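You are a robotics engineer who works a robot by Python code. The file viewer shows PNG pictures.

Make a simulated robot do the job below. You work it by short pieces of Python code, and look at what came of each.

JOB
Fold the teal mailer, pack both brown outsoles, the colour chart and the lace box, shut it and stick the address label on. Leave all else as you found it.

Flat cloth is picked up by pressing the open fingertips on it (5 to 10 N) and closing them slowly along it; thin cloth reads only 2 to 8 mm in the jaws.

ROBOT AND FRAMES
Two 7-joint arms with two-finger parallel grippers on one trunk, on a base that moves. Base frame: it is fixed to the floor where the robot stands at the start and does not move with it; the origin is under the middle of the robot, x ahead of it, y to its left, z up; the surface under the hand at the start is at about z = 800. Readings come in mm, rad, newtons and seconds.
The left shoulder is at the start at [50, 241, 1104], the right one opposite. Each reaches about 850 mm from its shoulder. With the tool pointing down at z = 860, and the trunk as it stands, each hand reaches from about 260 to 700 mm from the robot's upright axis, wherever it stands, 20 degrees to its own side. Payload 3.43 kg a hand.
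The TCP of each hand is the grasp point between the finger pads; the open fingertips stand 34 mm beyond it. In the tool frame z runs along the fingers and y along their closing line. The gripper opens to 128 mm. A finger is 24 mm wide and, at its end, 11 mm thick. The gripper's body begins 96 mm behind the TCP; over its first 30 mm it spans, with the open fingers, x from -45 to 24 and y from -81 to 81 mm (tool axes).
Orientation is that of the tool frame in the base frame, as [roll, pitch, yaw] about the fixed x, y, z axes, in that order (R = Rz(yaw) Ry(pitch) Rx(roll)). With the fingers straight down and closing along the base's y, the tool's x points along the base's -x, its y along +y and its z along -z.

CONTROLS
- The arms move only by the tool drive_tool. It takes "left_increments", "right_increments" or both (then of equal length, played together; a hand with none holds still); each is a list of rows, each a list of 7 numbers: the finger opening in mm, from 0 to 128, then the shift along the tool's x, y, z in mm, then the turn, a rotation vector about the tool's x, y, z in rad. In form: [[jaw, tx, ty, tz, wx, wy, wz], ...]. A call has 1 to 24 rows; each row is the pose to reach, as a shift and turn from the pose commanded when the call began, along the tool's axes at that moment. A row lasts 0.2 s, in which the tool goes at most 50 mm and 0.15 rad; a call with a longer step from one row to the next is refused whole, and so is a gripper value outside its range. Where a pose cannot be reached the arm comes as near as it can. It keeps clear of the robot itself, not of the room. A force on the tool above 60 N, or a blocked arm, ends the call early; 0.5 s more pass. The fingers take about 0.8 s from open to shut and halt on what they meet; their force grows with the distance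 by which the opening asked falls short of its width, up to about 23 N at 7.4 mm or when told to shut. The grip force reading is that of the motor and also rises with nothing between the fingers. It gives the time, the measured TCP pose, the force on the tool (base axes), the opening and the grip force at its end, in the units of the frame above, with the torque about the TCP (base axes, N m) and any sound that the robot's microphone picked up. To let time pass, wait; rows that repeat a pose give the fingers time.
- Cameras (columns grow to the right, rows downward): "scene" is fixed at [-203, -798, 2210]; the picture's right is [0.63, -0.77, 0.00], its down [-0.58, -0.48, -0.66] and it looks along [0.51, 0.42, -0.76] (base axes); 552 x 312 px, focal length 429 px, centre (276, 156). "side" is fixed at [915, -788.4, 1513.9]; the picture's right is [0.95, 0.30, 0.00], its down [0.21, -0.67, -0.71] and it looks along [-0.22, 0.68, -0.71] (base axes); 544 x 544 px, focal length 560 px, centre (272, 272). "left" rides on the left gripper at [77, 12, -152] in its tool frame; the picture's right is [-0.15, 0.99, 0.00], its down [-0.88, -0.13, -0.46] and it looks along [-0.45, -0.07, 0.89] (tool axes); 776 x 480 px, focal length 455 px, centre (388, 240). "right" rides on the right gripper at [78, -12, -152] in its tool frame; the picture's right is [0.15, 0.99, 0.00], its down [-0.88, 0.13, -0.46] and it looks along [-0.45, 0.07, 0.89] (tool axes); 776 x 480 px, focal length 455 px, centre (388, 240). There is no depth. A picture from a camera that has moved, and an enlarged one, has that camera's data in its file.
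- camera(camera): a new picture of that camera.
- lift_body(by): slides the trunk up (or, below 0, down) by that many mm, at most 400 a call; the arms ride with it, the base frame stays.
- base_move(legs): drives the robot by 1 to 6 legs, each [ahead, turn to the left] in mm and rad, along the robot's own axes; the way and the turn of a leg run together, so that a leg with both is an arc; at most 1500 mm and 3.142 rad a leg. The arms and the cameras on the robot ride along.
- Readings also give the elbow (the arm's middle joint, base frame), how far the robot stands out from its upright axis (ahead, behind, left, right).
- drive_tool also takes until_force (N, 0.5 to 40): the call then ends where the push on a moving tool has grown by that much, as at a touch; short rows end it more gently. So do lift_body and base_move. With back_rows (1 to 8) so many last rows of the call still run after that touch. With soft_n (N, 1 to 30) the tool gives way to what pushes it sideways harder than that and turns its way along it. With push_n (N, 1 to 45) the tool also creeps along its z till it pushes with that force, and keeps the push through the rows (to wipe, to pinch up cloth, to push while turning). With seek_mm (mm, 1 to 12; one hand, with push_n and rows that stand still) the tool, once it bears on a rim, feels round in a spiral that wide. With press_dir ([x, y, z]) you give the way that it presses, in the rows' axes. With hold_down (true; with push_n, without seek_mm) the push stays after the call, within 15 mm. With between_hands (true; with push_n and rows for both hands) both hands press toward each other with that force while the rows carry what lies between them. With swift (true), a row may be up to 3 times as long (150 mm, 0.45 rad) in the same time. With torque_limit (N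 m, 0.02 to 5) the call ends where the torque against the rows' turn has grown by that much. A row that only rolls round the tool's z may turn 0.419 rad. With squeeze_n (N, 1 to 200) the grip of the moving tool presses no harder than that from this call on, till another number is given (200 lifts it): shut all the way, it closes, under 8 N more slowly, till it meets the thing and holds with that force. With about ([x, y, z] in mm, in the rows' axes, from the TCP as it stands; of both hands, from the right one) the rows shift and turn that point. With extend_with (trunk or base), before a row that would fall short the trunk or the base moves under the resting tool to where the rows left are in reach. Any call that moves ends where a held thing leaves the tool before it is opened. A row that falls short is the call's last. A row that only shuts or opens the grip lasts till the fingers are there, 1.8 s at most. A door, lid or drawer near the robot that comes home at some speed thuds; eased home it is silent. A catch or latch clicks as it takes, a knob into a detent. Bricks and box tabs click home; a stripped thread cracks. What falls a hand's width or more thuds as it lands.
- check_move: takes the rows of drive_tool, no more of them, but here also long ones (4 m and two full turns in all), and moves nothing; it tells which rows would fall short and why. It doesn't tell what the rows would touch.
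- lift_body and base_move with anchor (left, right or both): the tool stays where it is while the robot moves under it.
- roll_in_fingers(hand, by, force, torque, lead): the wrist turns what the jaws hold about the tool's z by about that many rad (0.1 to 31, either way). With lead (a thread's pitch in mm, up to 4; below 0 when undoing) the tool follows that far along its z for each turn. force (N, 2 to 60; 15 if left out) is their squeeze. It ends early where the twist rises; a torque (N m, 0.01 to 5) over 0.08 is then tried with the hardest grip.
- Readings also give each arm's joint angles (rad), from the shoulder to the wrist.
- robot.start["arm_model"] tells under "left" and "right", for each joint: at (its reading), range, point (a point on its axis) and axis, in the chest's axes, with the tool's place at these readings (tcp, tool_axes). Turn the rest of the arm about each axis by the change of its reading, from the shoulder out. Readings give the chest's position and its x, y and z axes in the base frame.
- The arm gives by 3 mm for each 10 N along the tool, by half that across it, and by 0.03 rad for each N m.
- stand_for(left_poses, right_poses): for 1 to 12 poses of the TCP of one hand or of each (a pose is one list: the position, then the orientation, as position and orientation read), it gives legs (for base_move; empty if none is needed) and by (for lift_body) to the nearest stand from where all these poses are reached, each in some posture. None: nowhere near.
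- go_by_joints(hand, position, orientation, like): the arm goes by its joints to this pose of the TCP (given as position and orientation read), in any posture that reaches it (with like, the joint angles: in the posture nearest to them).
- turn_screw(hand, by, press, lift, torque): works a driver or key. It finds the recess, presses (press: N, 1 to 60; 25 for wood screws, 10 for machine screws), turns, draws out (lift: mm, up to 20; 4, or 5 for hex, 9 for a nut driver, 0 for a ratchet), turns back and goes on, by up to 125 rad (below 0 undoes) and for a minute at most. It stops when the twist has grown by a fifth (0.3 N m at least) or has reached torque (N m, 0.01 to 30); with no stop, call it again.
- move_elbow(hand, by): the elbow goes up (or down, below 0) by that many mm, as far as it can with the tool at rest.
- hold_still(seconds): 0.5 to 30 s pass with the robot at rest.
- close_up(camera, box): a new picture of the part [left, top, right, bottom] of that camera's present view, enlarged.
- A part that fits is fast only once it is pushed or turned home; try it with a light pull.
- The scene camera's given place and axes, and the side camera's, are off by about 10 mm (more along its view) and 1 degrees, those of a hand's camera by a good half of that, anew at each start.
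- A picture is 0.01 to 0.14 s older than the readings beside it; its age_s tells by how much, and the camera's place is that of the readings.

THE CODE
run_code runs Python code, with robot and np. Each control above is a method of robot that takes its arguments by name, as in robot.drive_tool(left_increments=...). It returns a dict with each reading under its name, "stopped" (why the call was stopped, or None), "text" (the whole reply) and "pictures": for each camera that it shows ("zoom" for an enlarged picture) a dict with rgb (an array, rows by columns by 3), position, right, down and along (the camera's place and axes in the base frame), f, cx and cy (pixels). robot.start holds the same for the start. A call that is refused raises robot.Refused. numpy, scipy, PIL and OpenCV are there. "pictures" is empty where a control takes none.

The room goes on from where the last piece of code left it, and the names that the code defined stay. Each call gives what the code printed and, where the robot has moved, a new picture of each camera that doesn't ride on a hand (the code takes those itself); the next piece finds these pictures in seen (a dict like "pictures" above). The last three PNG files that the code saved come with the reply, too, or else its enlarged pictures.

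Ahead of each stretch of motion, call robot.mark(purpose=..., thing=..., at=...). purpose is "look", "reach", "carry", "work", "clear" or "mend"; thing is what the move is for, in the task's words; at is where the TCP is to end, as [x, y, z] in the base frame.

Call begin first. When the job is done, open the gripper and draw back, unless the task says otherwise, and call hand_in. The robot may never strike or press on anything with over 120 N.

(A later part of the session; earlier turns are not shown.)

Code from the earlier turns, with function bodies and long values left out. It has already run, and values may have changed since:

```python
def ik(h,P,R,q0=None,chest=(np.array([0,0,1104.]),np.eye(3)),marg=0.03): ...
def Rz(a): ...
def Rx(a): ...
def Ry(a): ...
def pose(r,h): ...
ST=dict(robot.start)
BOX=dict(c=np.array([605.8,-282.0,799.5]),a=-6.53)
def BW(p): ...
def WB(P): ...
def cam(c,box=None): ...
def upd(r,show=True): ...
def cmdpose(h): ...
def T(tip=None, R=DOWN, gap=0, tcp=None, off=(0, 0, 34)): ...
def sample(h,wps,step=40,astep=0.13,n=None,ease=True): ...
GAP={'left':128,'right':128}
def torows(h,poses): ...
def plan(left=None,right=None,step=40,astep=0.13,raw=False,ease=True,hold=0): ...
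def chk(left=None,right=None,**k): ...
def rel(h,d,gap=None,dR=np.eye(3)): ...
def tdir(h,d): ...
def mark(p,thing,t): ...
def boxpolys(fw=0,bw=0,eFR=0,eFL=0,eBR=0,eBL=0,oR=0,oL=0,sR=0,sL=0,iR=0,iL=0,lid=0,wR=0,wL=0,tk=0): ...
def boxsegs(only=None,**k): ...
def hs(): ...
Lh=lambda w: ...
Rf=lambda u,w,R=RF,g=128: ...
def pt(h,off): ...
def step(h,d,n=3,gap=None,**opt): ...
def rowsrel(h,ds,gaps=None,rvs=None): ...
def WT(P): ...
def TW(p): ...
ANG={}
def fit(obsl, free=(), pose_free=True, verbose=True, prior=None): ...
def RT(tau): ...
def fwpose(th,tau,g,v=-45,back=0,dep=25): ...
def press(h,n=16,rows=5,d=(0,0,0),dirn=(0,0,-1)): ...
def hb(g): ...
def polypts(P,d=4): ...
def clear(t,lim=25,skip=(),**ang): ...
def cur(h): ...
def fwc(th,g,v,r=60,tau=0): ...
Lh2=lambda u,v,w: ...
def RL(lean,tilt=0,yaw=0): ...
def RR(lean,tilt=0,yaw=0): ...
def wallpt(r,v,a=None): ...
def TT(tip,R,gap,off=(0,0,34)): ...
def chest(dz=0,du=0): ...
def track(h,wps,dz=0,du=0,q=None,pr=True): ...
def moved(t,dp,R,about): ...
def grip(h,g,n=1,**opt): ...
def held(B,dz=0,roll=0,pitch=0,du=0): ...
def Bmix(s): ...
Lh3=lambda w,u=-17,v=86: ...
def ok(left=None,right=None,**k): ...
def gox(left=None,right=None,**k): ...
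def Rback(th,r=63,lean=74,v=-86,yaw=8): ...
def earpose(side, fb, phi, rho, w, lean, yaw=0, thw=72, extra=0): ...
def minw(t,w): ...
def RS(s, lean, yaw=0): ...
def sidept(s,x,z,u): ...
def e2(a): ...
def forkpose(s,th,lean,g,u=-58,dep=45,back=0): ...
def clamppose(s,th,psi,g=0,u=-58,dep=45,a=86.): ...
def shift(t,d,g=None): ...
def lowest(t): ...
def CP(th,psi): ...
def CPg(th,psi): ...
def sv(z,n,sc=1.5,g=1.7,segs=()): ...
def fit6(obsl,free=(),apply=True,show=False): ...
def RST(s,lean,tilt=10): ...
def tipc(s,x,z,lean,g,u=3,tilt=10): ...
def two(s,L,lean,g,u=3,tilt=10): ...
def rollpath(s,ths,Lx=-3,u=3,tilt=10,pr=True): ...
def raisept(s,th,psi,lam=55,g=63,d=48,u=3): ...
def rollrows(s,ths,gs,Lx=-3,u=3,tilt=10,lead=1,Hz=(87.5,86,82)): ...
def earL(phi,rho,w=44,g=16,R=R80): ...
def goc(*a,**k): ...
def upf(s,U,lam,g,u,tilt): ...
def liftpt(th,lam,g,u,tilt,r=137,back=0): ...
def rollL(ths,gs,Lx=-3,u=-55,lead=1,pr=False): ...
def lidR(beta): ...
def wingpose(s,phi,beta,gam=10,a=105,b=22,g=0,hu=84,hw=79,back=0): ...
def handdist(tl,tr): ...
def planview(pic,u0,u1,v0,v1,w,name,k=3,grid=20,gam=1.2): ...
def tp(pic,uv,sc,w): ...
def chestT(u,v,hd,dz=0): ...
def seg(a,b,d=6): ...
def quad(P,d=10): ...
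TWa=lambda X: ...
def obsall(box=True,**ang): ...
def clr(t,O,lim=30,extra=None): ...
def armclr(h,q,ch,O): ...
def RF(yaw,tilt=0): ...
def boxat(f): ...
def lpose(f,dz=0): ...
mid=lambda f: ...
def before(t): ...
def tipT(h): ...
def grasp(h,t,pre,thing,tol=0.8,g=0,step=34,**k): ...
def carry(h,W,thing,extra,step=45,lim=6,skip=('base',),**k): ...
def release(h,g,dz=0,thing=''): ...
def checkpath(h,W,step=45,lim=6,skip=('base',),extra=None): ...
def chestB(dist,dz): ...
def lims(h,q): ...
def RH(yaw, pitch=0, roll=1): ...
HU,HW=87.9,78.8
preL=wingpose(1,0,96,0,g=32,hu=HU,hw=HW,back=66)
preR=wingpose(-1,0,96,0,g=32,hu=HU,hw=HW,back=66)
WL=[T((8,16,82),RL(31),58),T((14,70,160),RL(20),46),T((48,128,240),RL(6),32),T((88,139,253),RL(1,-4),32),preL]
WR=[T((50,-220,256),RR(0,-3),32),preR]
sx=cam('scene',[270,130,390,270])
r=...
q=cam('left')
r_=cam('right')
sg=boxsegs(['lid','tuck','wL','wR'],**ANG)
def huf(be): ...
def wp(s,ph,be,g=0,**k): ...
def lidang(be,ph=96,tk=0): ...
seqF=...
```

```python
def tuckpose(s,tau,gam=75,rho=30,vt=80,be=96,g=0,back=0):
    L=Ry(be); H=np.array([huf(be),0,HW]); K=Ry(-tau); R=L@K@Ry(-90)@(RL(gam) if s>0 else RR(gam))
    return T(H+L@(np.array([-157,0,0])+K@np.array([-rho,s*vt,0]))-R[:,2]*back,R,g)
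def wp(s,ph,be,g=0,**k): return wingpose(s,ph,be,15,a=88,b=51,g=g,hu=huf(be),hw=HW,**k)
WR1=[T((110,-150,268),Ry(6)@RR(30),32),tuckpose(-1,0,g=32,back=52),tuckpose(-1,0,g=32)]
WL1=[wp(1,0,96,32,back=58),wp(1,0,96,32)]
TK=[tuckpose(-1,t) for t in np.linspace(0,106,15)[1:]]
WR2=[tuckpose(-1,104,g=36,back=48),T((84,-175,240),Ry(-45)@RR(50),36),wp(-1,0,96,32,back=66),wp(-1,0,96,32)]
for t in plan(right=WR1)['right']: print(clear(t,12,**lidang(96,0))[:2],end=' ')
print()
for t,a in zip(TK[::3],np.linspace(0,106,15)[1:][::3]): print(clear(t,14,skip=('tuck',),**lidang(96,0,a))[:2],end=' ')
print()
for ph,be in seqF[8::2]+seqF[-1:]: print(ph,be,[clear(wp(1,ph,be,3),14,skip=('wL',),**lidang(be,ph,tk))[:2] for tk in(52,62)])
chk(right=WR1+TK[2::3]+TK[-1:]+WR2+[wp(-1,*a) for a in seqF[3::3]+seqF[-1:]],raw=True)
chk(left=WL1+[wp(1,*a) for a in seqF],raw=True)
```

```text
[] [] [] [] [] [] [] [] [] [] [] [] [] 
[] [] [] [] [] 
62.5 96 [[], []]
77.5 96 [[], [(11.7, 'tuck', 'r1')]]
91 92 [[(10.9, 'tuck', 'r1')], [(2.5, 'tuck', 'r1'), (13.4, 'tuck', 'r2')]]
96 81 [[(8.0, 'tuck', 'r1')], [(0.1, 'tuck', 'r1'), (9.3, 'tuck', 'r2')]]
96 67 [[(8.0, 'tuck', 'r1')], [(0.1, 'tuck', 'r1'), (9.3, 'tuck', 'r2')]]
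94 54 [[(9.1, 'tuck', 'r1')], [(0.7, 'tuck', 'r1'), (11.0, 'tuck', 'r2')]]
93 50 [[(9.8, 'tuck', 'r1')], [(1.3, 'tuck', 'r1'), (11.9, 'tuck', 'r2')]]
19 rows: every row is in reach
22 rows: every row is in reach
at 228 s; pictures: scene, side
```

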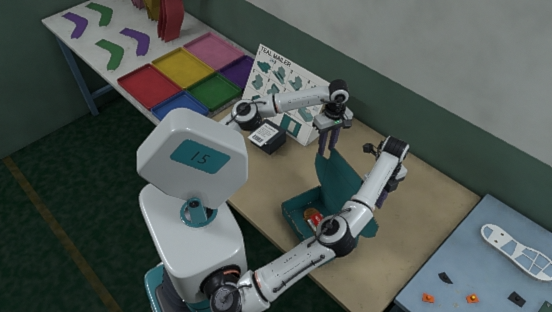

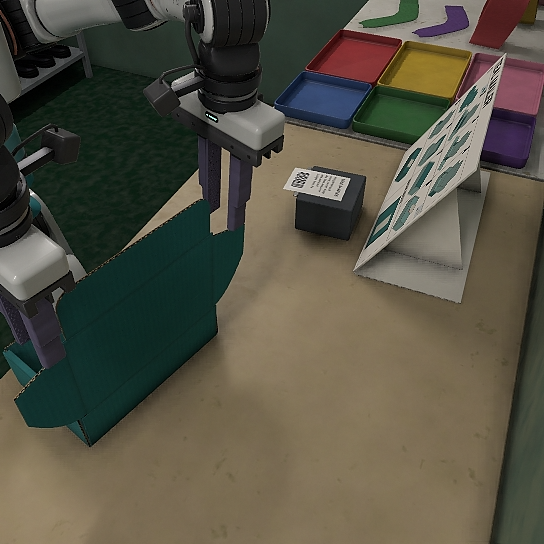

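```python
GM=60
WR1=[T((109,-146,268),Ry(6)@RR(26),32),tuckpose(-1,0,GM,g=32,back=34),tuckpose(-1,0,GM,g=32)]
ok(right=WR1+[tuckpose(-1,t,GM) for t in (30,60,90,106)],raw=True)
mark('reach','teal mailer: tuck flap and left wing',WR1[-1])
goc(left=WL1,right=WR1,step=30,astep=0.14)
q=cam('left'); r_=cam('right'); sv(q,'a.png',1,1.3); sv(r_,'b.png',1,1.3)
def lidframe(h,be=96):
    P,R=pose(ST,h); return (Ry(be).T@(WB(P+34*R[:,2])-[huf(be),0,HW])).round(1)
print(lidframe('left'),lidframe('right'))
GAP['left']=GAP['right']=0
r=upd(robot.drive_tool(left_increments=[[0,0,0,0,0,0,0]],right_increments=[[0,0,0,0,0,0,0]],squeeze_n=200))
p=cam('side',[0,130,330,460]); sv(p,'c.png',2,1.3,boxsegs(['base','back','lid','tuck','wL','wR'],**ANG))
```

```text
t 230.3 stopped: None | left joints allow a turn about the tool's z of: [1.92, -4.189] / right joints allow a turn about the tool's z of: [4.538, -1.92]
  l tcp [100.6 178.7 199.4] tip [ 97.1 169.8 166.8] F [-0.4  0.5  1.2] T [ 0.03 -0.01  0.  ] gap 32.3 0.0 z [-0.1  -0.26 -0.96] q [ 1.76  0.48 -1.67  0.98 -1.14  1.62 -1.05]
  r tcp [ 110.1 -107.8  280.3] tip [108.3 -78.2 263.6] F [ 0.5  0.4 -0.1] T [ 0.04 -0.   -0.01] gap 31.9 0.1 z [-0.05  0.87 -0.49] q [ 1.58  0.6  -1.4   0.98 -0.66  1.38 -1.16]
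[-88.5 169.8  -0. ] [-185.9  -78.2    1. ]
t 231.1 stopped: None | left joints allow a turn about the tool's z of: [1.92, -4.189] / right joints allow a turn about the tool's z of: [4.538, -1.92]
  l tcp [100.7 178.9 199.5] tip [ 97.3 169.9 166.9] F [ 0.8 -0.6 -0.8] T [-0.02 -0.07  0.04] gap 2.2 22.8 z [-0.1  -0.26 -0.96] q [ 1.76  0.48 -1.67  0.98 -1.14  1.61 -1.04]
  r tcp [ 109.9 -107.7  280.4] tip [108.  -78.1 263.6] F [-0.5  0.2  0.7] T [ 0.03 -0.05  0.02] gap 2.3 22.6 z [-0.05  0.87 -0.49] q [ 1.58  0.6  -1.4   0.98 -0.66  1.38 -1.16]
at 231 s; pictures: scene, side, a.png, b.png, c.png
```

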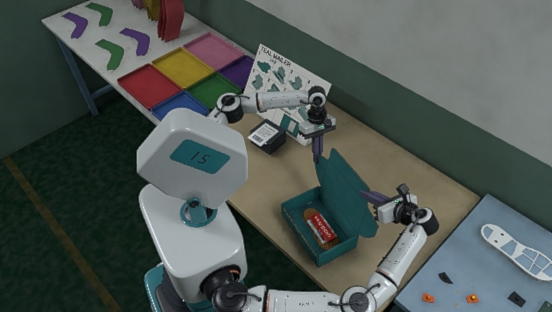

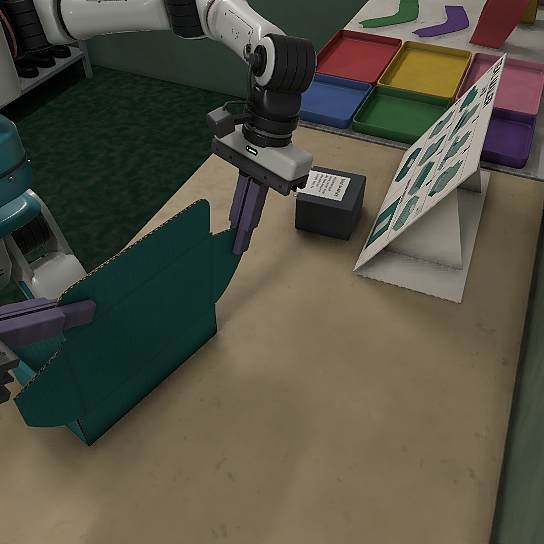

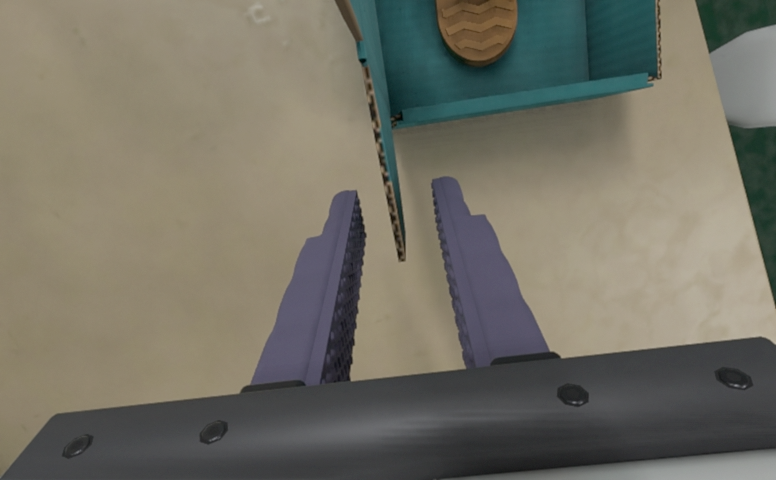

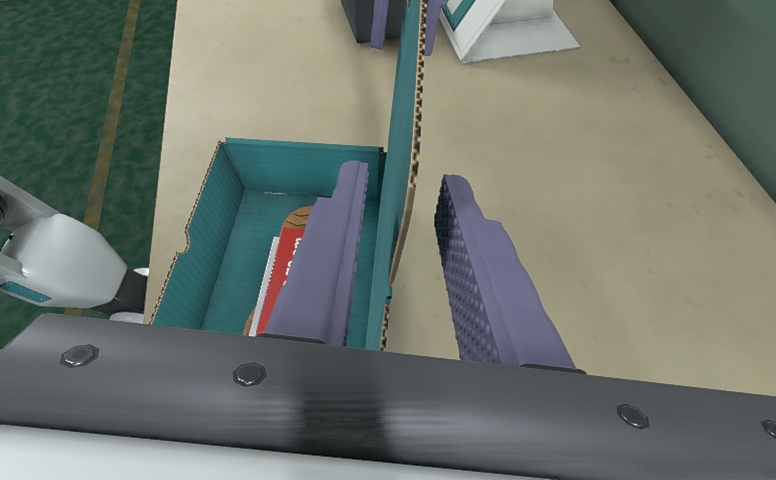

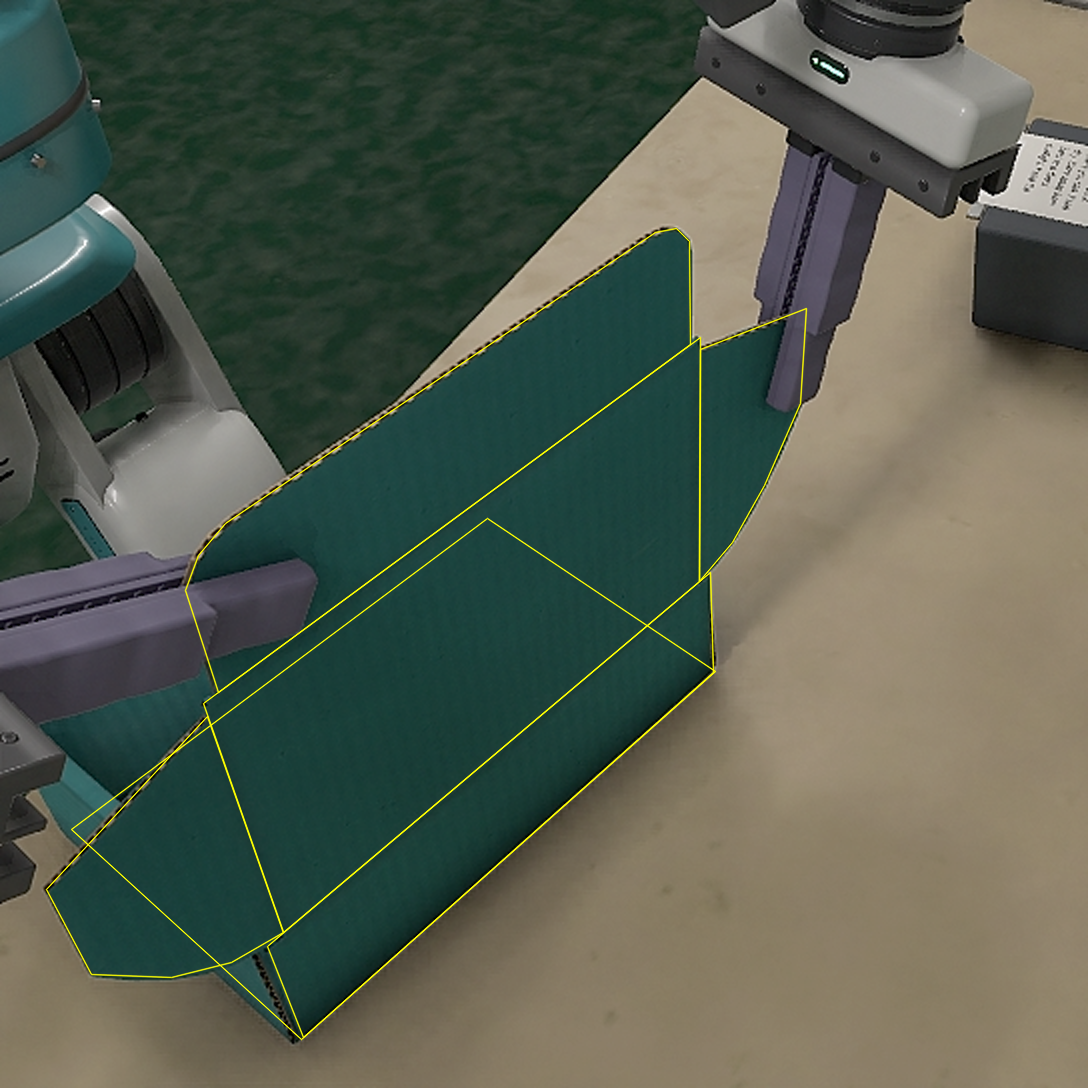

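```python
def rotB(t,pB,Rb,g=None):   # turn pose t by box-frame rotation Rb about box point pB
    A=Rz(BOX['a']); Rw=A@Rb@A.T; c=BW(pB); return (c+Rw@(t[0]-c),Rw@t[1],t[2] if g is None else g)
c0=cmdpose('right'); c0=(c0[0],c0[1],0)
ph_=np.array([HU,0,HW])+Ry(96)@np.array([-157,0,-0.7])
W=[rotB(c0,ph_,Ry(-a)) for a in (4,10,17,25,33,41,49,57,65,73,81,89,96,102,106)]
mark('work','teal mailer: crease the tuck flap',W[-1])
goc(right=W,raw=True)
p=cam('side',[0,130,330,460]); sv(p,'c.png',2,1.3,boxsegs(['base','back','lid','tuck','wL','wR'],**dict(ANG,tk=105)))
q=cam('left'); sv(q,'a.png',1,1.3)
```

```text
t 234.6 stopped: None | right joints allow a turn about the tool's z of: [6.283, -0.175]
  l tcp [100.2 177.6 199.6] tip [ 97.1 168.8 166.9] F [-1.3 -2.7 -0.1] T [ 0.17 -0.42 -0.06] gap 2.2 23.2 z [-0.09 -0.26 -0.96] q [ 1.76  0.49 -1.67  0.99 -1.15  1.6  -1.04]
  r tcp [  57.2 -109.3  229.6] tip [ 74.  -79.9 232.5] F [2.6 3.1 3.5] T [ 0.02  0.06 -0.01] gap 2.3 23.3 z [0.49 0.87 0.09] q [ 0.46  0.81 -0.55  1.84 -0.86  0.48 -3.  ]
at 235 s; pictures: scene, side, c.png, a.png
```

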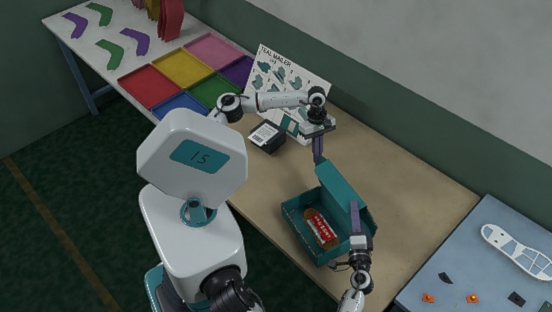

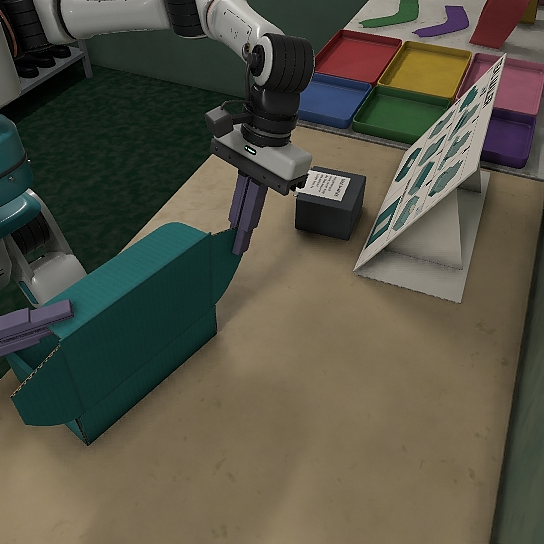

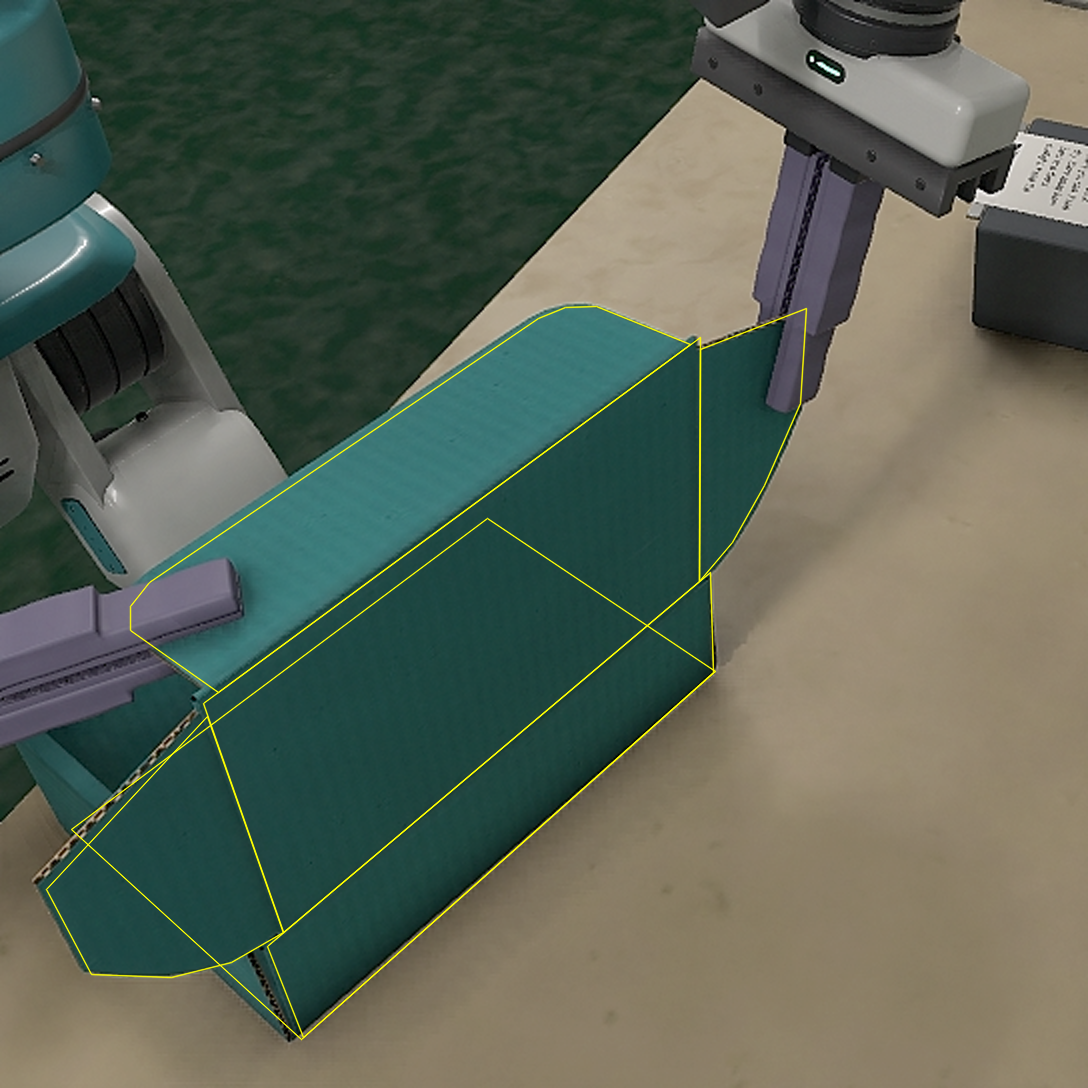

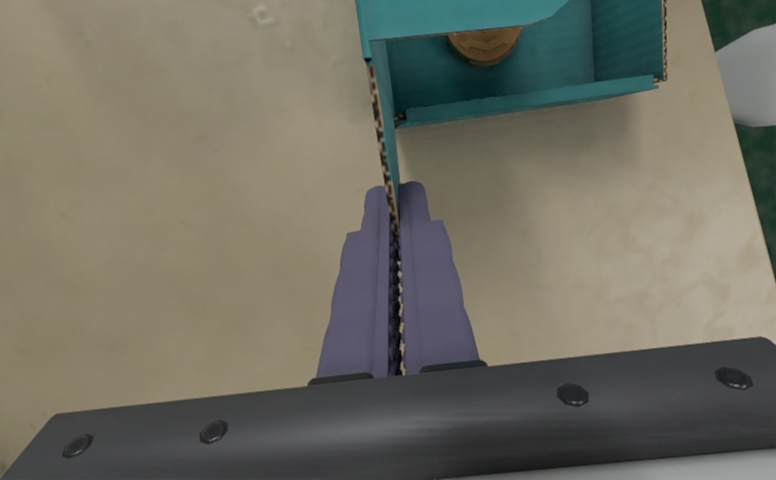

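```python
WR2=[tuckpose(-1,92,GM,g=34),tuckpose(-1,76,GM,g=42,back=4),tuckpose(-1,60,GM,g=42,back=26),tuckpose(-1,42,52,g=40,back=58),wp(-1,0,96,32,back=70),wp(-1,0,96,32)]
pl=plan(right=WR2,step=32,astep=0.14)['right']
pl=[(t[0],t[1],max(t[2],36) if i<3 else t[2]) for i,t in enumerate(pl)]
print([clear(t,8,**dict(ANG,tk=53))[:1] for t in pl[4:]])
mark('reach','teal mailer: right wing',WR2[-1])
goc(right=pl,raw=True); print(lidframe('left'),lidframe('right'))
r_=cam('right'); sv(r_,'b.png',1,1.3)
p=cam('side',[0,130,330,460]); sv(p,'c.png',2,1.3,boxsegs(['base','back','lid','tuck','wL','wR'],**dict(ANG,tk=53)))
```

```text
[[(3.2, 'tuck', 'f1')], [], [], [], [], [], [], [], [], [], [], [], [], [], []]
t 239.2 stopped: None | right joints allow a turn about the tool's z of: [4.014, -1.92]
  l tcp [ 99.3 177.5 200. ] tip [ 95.9 168.6 167.4] F [ 0.1  0.  -0.3] T [ 0.05 -0.05  0.03] gap 2.5 22.8 z [-0.1  -0.26 -0.96] q [ 1.76  0.48 -1.67  0.98 -1.14  1.62 -1.05]
  r tcp [ 102.5 -175.5  197.8] tip [  98.8 -166.9  165.1] F [ 0.1  0.1 -0.2] T [-0.    0.03 -0.03] gap 32.2 0.2 z [-0.11  0.26 -0.96] q [ 1.65  0.45 -1.44  0.95 -1.33  1.71 -1.02]
[-88.9 168.6  -1.3] [ -87.  -166.9    1.8]
at 239 s; pictures: scene, side, b.png, c.png
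```

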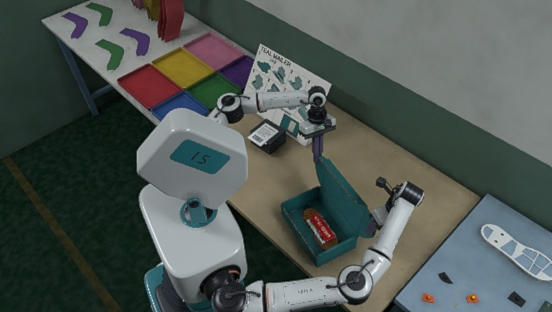

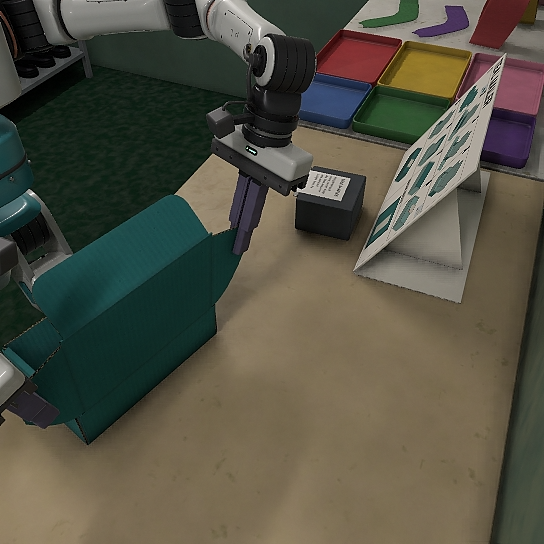

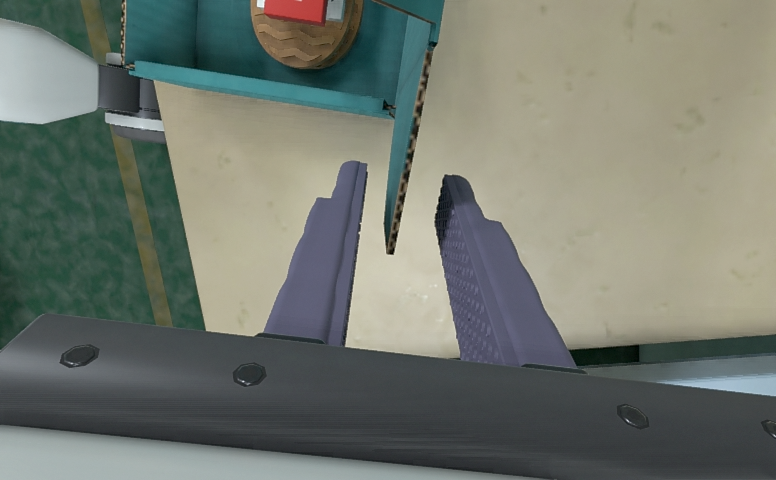

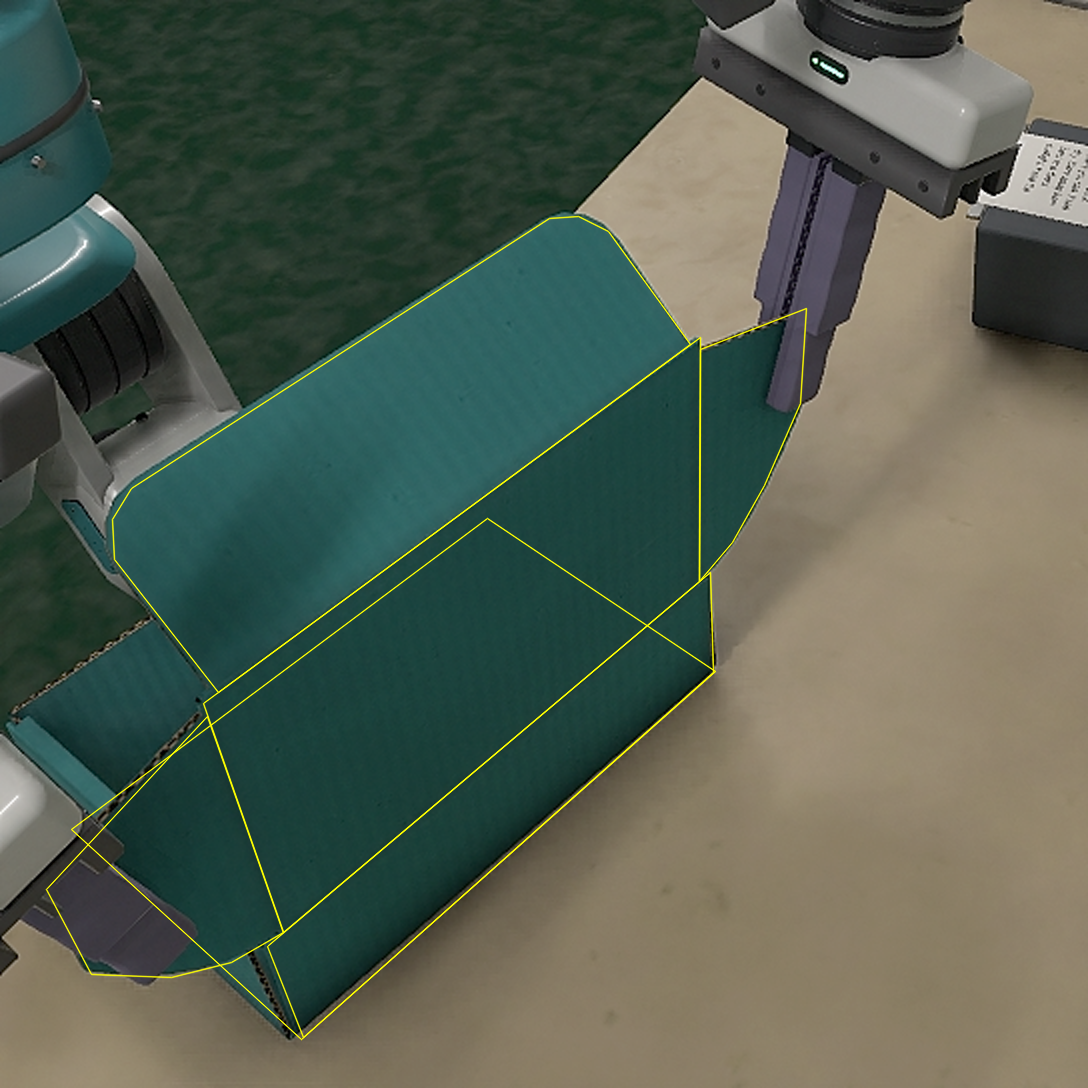

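```python
ANG['tk']=53
step('right',(-3.5,0,0),n=1,gap=0)
C0={h:cmdpose(h)+(0,) for h in('left','right')}
L96=Ry(96); H96=np.array([HU,0,HW])
def held(h,ph,be,g=0):
    s=1 if h=='left' else -1
    t=rotB(C0[h],H96+L96@np.array([0,s*117.8,-0.7+(-1.5 if s<0 else -0.5)]),L96@Rx(-s*ph)@L96.T,g)
    return shift(rotB(t,H96,Ry(be-96)),(huf(be)-HU,0,0))
S1=[(ph,96) for ph in (3,8,14,21,28.5,36,43.5,51,58.5,66,73.5,81)]+[(88,95.5),(93,94),(96,92)]
mark('work','teal mailer: fold both lid wings in',held('left',*S1[-1]))
goc(left=[held('left',*a) for a in S1],right=[held('right',*a) for a in S1],raw=True)
p=cam('side',[0,130,330,460]); sv(p,'c.png',2,1.3,boxsegs(['base','back','lid','tuck','wL','wR'],**dict(ANG,**lidang(92,96,53))))
sx=cam('scene',[270,140,380,260]); sv(sx,'a.png',2,1.4)
```

```text
t 239.9 stopped: None | right joints allow a turn about the tool's z of: [4.014, -1.92]
  l tcp [ 99.2 177.4 200. ] tip [ 95.8 168.6 167.4] F [ 0.4  0.5 -0.5] T [ 0.02 -0.03 -0.01] gap 2.5 23.0 z [-0.1  -0.26 -0.96] q [ 1.76  0.48 -1.67  0.98 -1.14  1.62 -1.05]
  r tcp [  99.3 -176.   200. ] tip [  95.8 -167.2  167.3] F [ 0.6 -0.4 -0.6] T [ 0.01 -0.04 -0.05] gap 2.3 22.9 z [-0.1   0.26 -0.96] q [ 1.65  0.46 -1.43  0.98 -1.33  1.71 -1.  ]
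t 243.9 stopped: None | left joints allow a turn about the tool's z of: [4.189, -1.745] / right joints allow a turn about the tool's z of: [1.745, -4.189]
  l tcp [ 31.9 111.7 201.7] tip [ 39.6 112.6 168.6] F [0.6 1.8 1.6] T [ 0.03 -0.17  0.02] gap 2.5 23.0 z [ 0.23  0.03 -0.97] q [ 2.04  0.48 -1.92  1.68 -1.39  1.34  1.25]
  r tcp [  31.5 -111.   201.9] tip [  39.1 -111.8  168.8] F [ 0.6 -0.6 -0.5] T [0.06 0.03 0.02] gap 2.3 22.8 z [ 0.22 -0.02 -0.97] q [ 1.81  0.5  -1.61  1.67 -1.57  1.56  1.27]
at 244 s; pictures: scene, side, c.png, a.png
```

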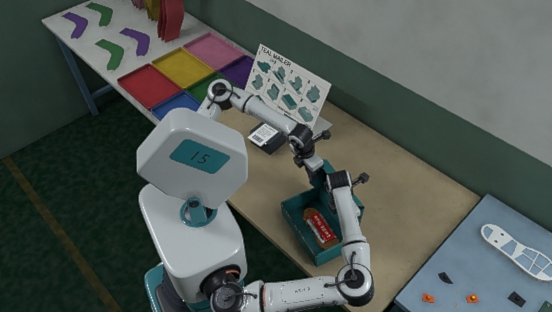

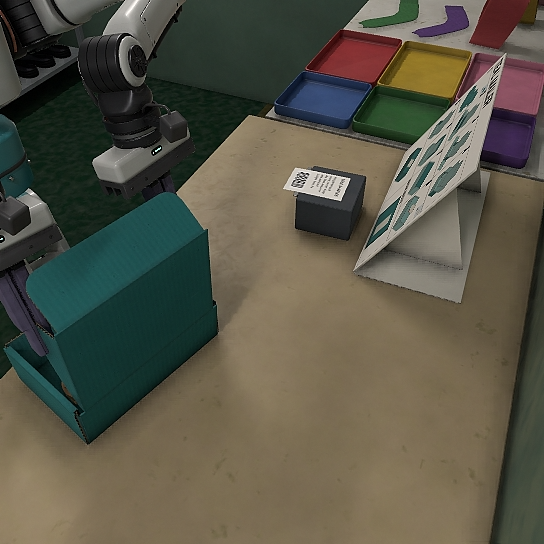

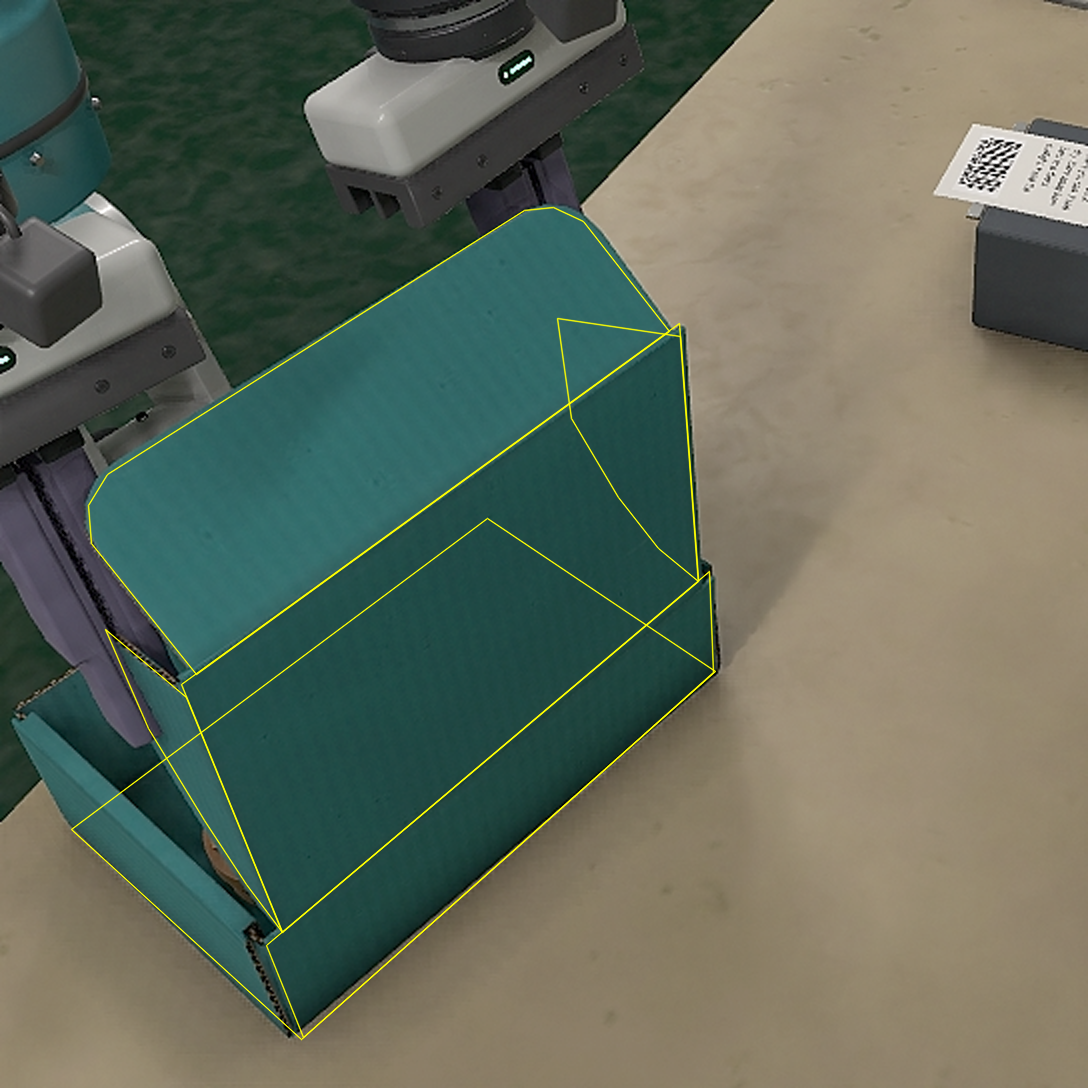

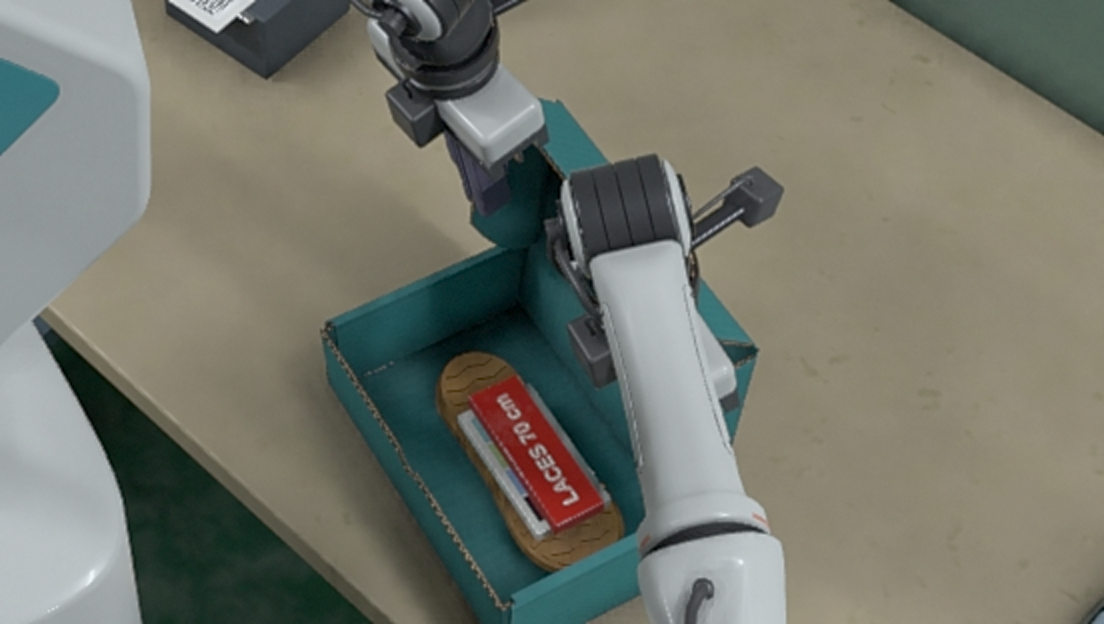

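```python
S2=[(96,88),(96,82),(96,75),(96,68),(96,61),(95,55),(94,49),(93,45)]
def held2(h,ph,be,g=0): return shift(held(h,ph,be,g),(0,0,-2.5))
mark('work','teal mailer: lower the lid, wings inside',held2('left',*S2[-1]))
goc(left=[held2('left',*a) for a in S2],right=[held2('right',*a) for a in S2],raw=True)
p=cam('side',[0,160,300,460]); sv(p,'c.png',2,1.3,boxsegs(['base','back','lid','tuck','wR'],**dict(ANG,**lidang(45,93,53))))
q=cam('left'); r_=cam('right'); sv(q,'a.png',1,1.3); sv(r_,'b.png',1,1.3)
```

```text
t 245.9 stopped: None | left joints allow a turn about the tool's z of: [5.76, -0.698] / right joints allow a turn about the tool's z of: [0.873, -5.76]
  l tcp [-44.6 115.4 119.3] tip [-14.9 115.7 102.7] F [0.  0.4 0.4] T [-0.11 -0.48 -0.21] gap 2.5 23.0 z [ 0.87  0.01 -0.49] q [ 1.87  0.3  -2.35  2.45 -2.75  1.67  2.47]
  r tcp [ -47.1 -114.5  121.2] tip [ -17.4 -115.   104.5] F [3.6 1.1 5.8] T [-0.14 -0.06  0.05] gap 2.3 23.3 z [ 0.87 -0.01 -0.49] q [ 1.63  0.46 -2.13  2.44 -2.86  1.78  2.17]
at 246 s; pictures: scene, side, c.png, a.png, b.png
```

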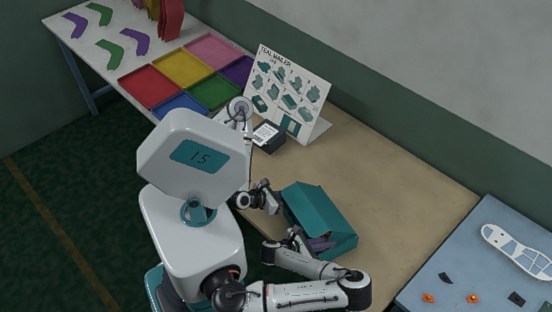

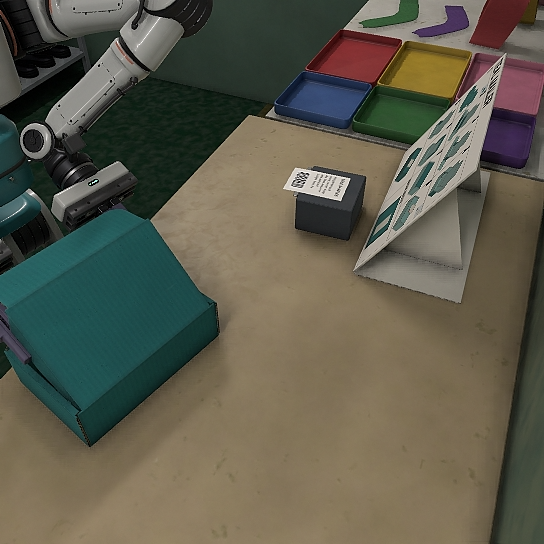

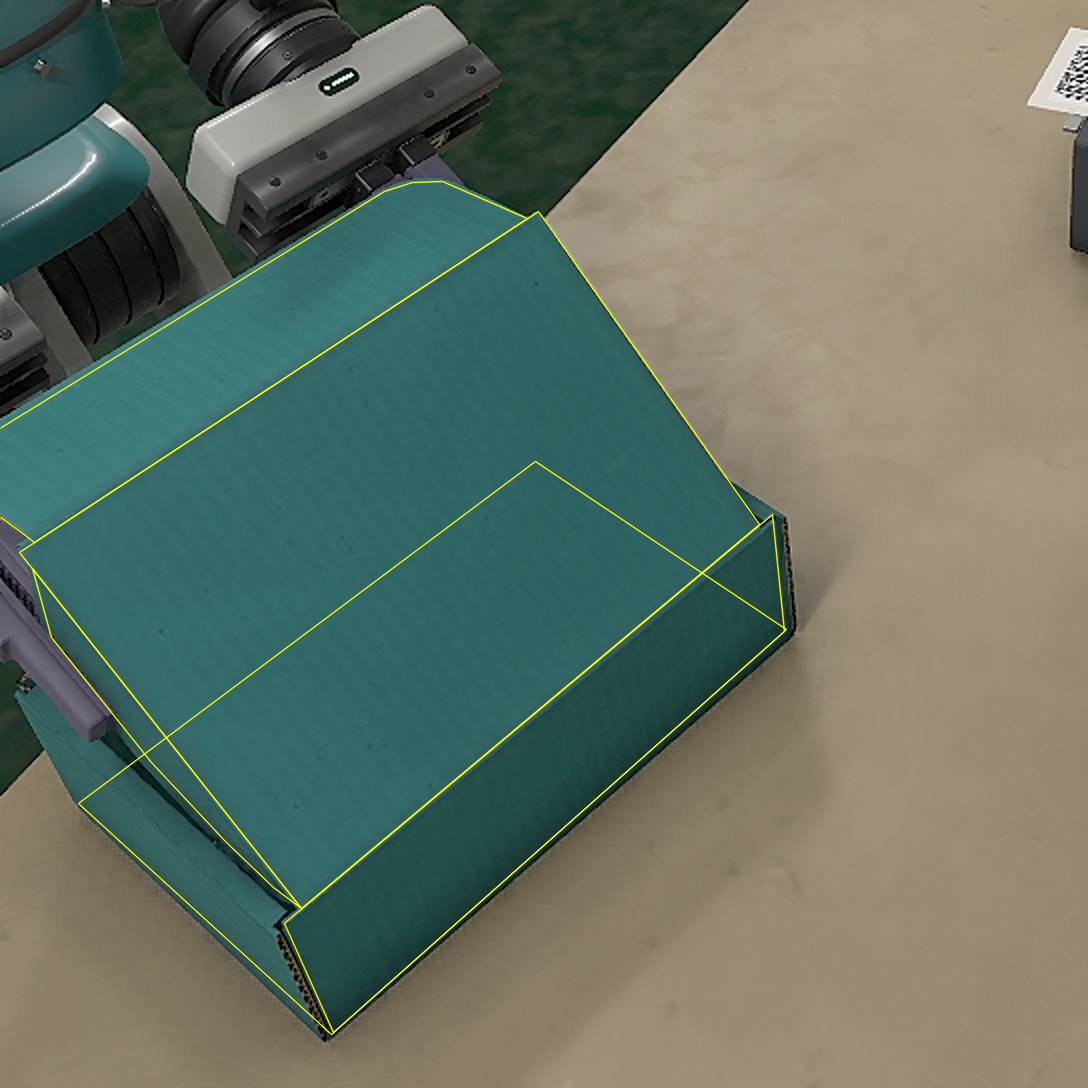

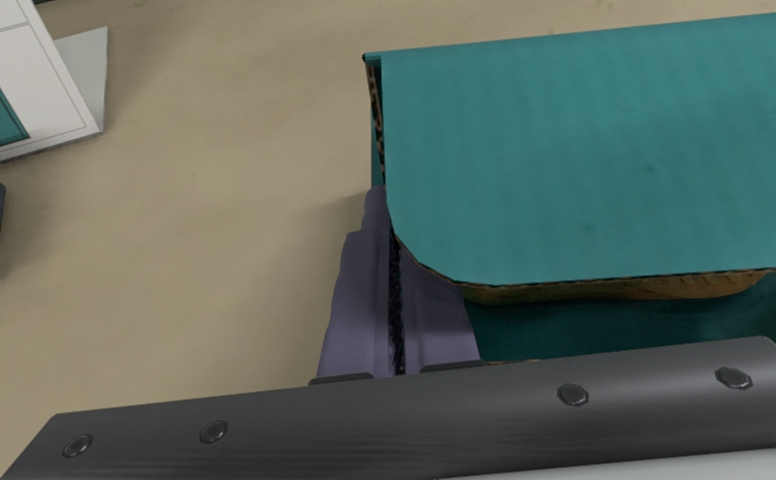

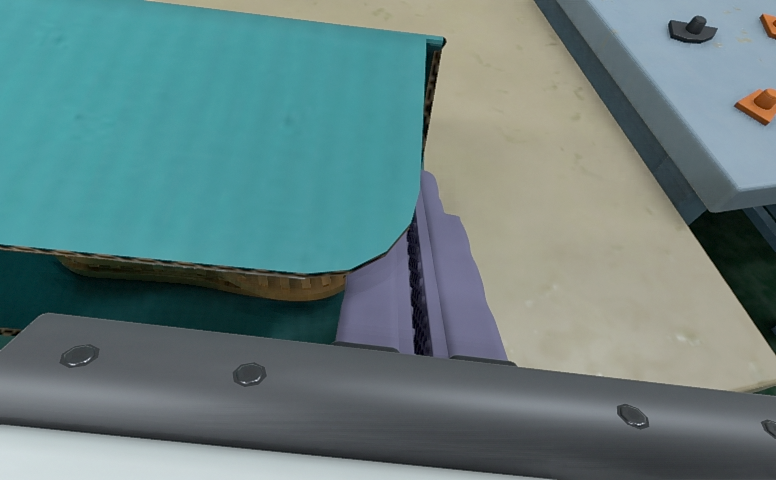

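```python
ANG.update(lidang(45,90,53))
for h in('right','left'):
    c=cmdpose(h); 
    for nm,t in(('axis',(c[0]-c[1][:,2]*52,c[1],20)),('horiz',shift(c+(20,),(-50,0,0)))):
        print(h,nm,end=' '); chk(**{h:[t]},step=14)
        for du,dz in((0,0),(-30,0),(-50,0),(0,60),(-30,-40)):
            q,e=ik(h,t[0],t[1],np.array(ST[h+'_joint angles']),chest(dz,du),marg=0.01); print('   ',du,dz,round(e,1),lims(h,q),end='')
        print()
```

```text
right axis 5 rows: right hand would fall short: row 3, 4, 5 (row 3: joint 4 at its end (1 is at the shoulder); short by 10.0 mm and 0.0 rad; the last pose is in reach with the trunk moved by 50.0 mm; with extend_with the robot looks for a place from which the rows are in reach)
    0 0 18.0 [4, 6]    -30 0 2.6 [4, 5]    -50 0 0.0 [4, 5]    0 60 0.0 [4, 5]    -30 -40 11.9 [4, 6]
right horiz 5 rows: right hand would fall short: row 3, 4, 5 (row 3: joint 4, 5 at its end (1 is at the shoulder); short by 4.0 mm and 0.0 rad; the last pose is in reach with the trunk moved by 50.0 mm; with extend_with the robot looks for a place from which the rows are in reach)
    0 0 11.5 [4, 5, 6]    -30 0 0.0 [4, 5]    -50 0 0.0 [4, 5]    0 60 0.0 [5]    -30 -40 9.7 [4, 5, 6]
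left axis 5 rows: left hand would fall short: row 3, 4, 5 (row 3: joint 4 at its end (1 is at the shoulder); short by 13.0 mm and 0.0 rad; the last pose is in reach with the trunk moved by 50.0 mm; with extend_with the robot looks for a place from which the rows are in reach)
    0 0 21.1 [4, 6]    -30 0 5.1 [4]    -50 0 0.0 [4]    0 60 0.0 [4, 5]    -30 -40 14.8 [4]
left horiz 5 rows: left hand would fall short: row 3, 4, 5 (row 3: joint 4 at its end (1 is at the shoulder); short by 7.0 mm and 0.0 rad; the last pose is in reach with the trunk moved by 50.0 mm; with extend_with the robot looks for a place from which the rows are in reach)
    0 0 14.1 [4, 5, 6]    -30 0 0.0 [4]    -50 0 0.0 [4]    0 60 0.0 [3, 4, 5]    -30 -40 12.2 [4, 5]
at 246 s; pictures: scene, side
```

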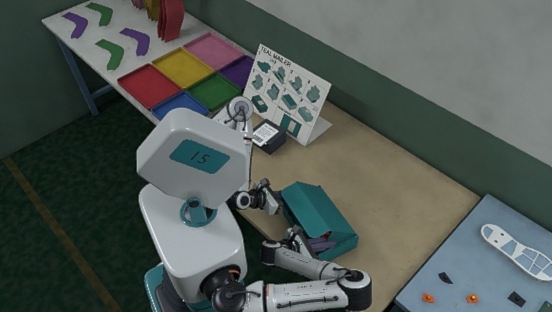

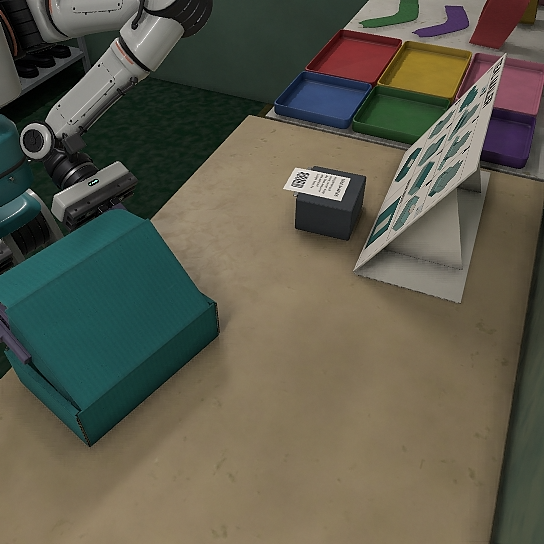

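```python
c=cmdpose('right'); mark('clear','teal mailer: right wing',shift(c+(20,),(-58,0,0)))
step('right',(0,-1,1.5),n=1,gap=22)
r=upd(robot.base_move(legs=[[-58,0]],anchor='left'))
print(WB(ST['chest position']))
p=cam('side',[0,160,300,460]); sv(p,'c.png',2,1.3,boxsegs(['base','back','lid','tuck','wR'],**ANG))
r_=cam('right'); sv(r_,'b.png',1.5,1.3,boxsegs(['lid','tuck','wR','front'],**ANG))
```

```text
t 246.9 stopped: None | right joints allow a turn about the tool's z of: [0.873, -5.76]
  l tcp [-45.5 113.  120.4] tip [-15.9 113.4 103.6] F [-0.5 -0.7  4.1] T [-0.05 -0.18 -0.18] gap 2.5 23.1 z [ 0.87  0.01 -0.49] q [ 1.87  0.31 -2.35  2.45 -2.74  1.66  2.46]
  r tcp [ -48.1 -117.2  120.7] tip [ -18.7 -117.8  103.7] F [ 0.9 -0.3 -0.6] T [-0.01  0.03  0.  ] gap 22.5 0.0 z [ 0.86 -0.02 -0.5 ] q [ 1.63  0.47 -2.12  2.45 -2.85  1.77  2.17]
t 248.6 stopped: None | 
  l tcp [-45.7 113.5 120.5] tip [-16.2 113.9 103.6] F [-1.9 -0.1  2. ] T [ 0.01 -0.14 -0.08] gap 2.5 23.2 z [ 0.87  0.01 -0.5 ] q [ 1.91  0.36 -2.35  2.29 -2.74  1.46  2.36]
  r tcp [-105.8 -116.8  120.4] tip [ -76.4 -117.4  103.4] F [-0.1 -0.5 -1.1] T [-0.    0.01 -0.02] gap 22.5 0.1 z [ 0.87 -0.02 -0.5 ] q [ 1.63  0.47 -2.12  2.45 -2.85  1.77  2.17]
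[-536.76   -4.36  348.3 ]
at 249 s; pictures: scene, side, c.png, b.png
```

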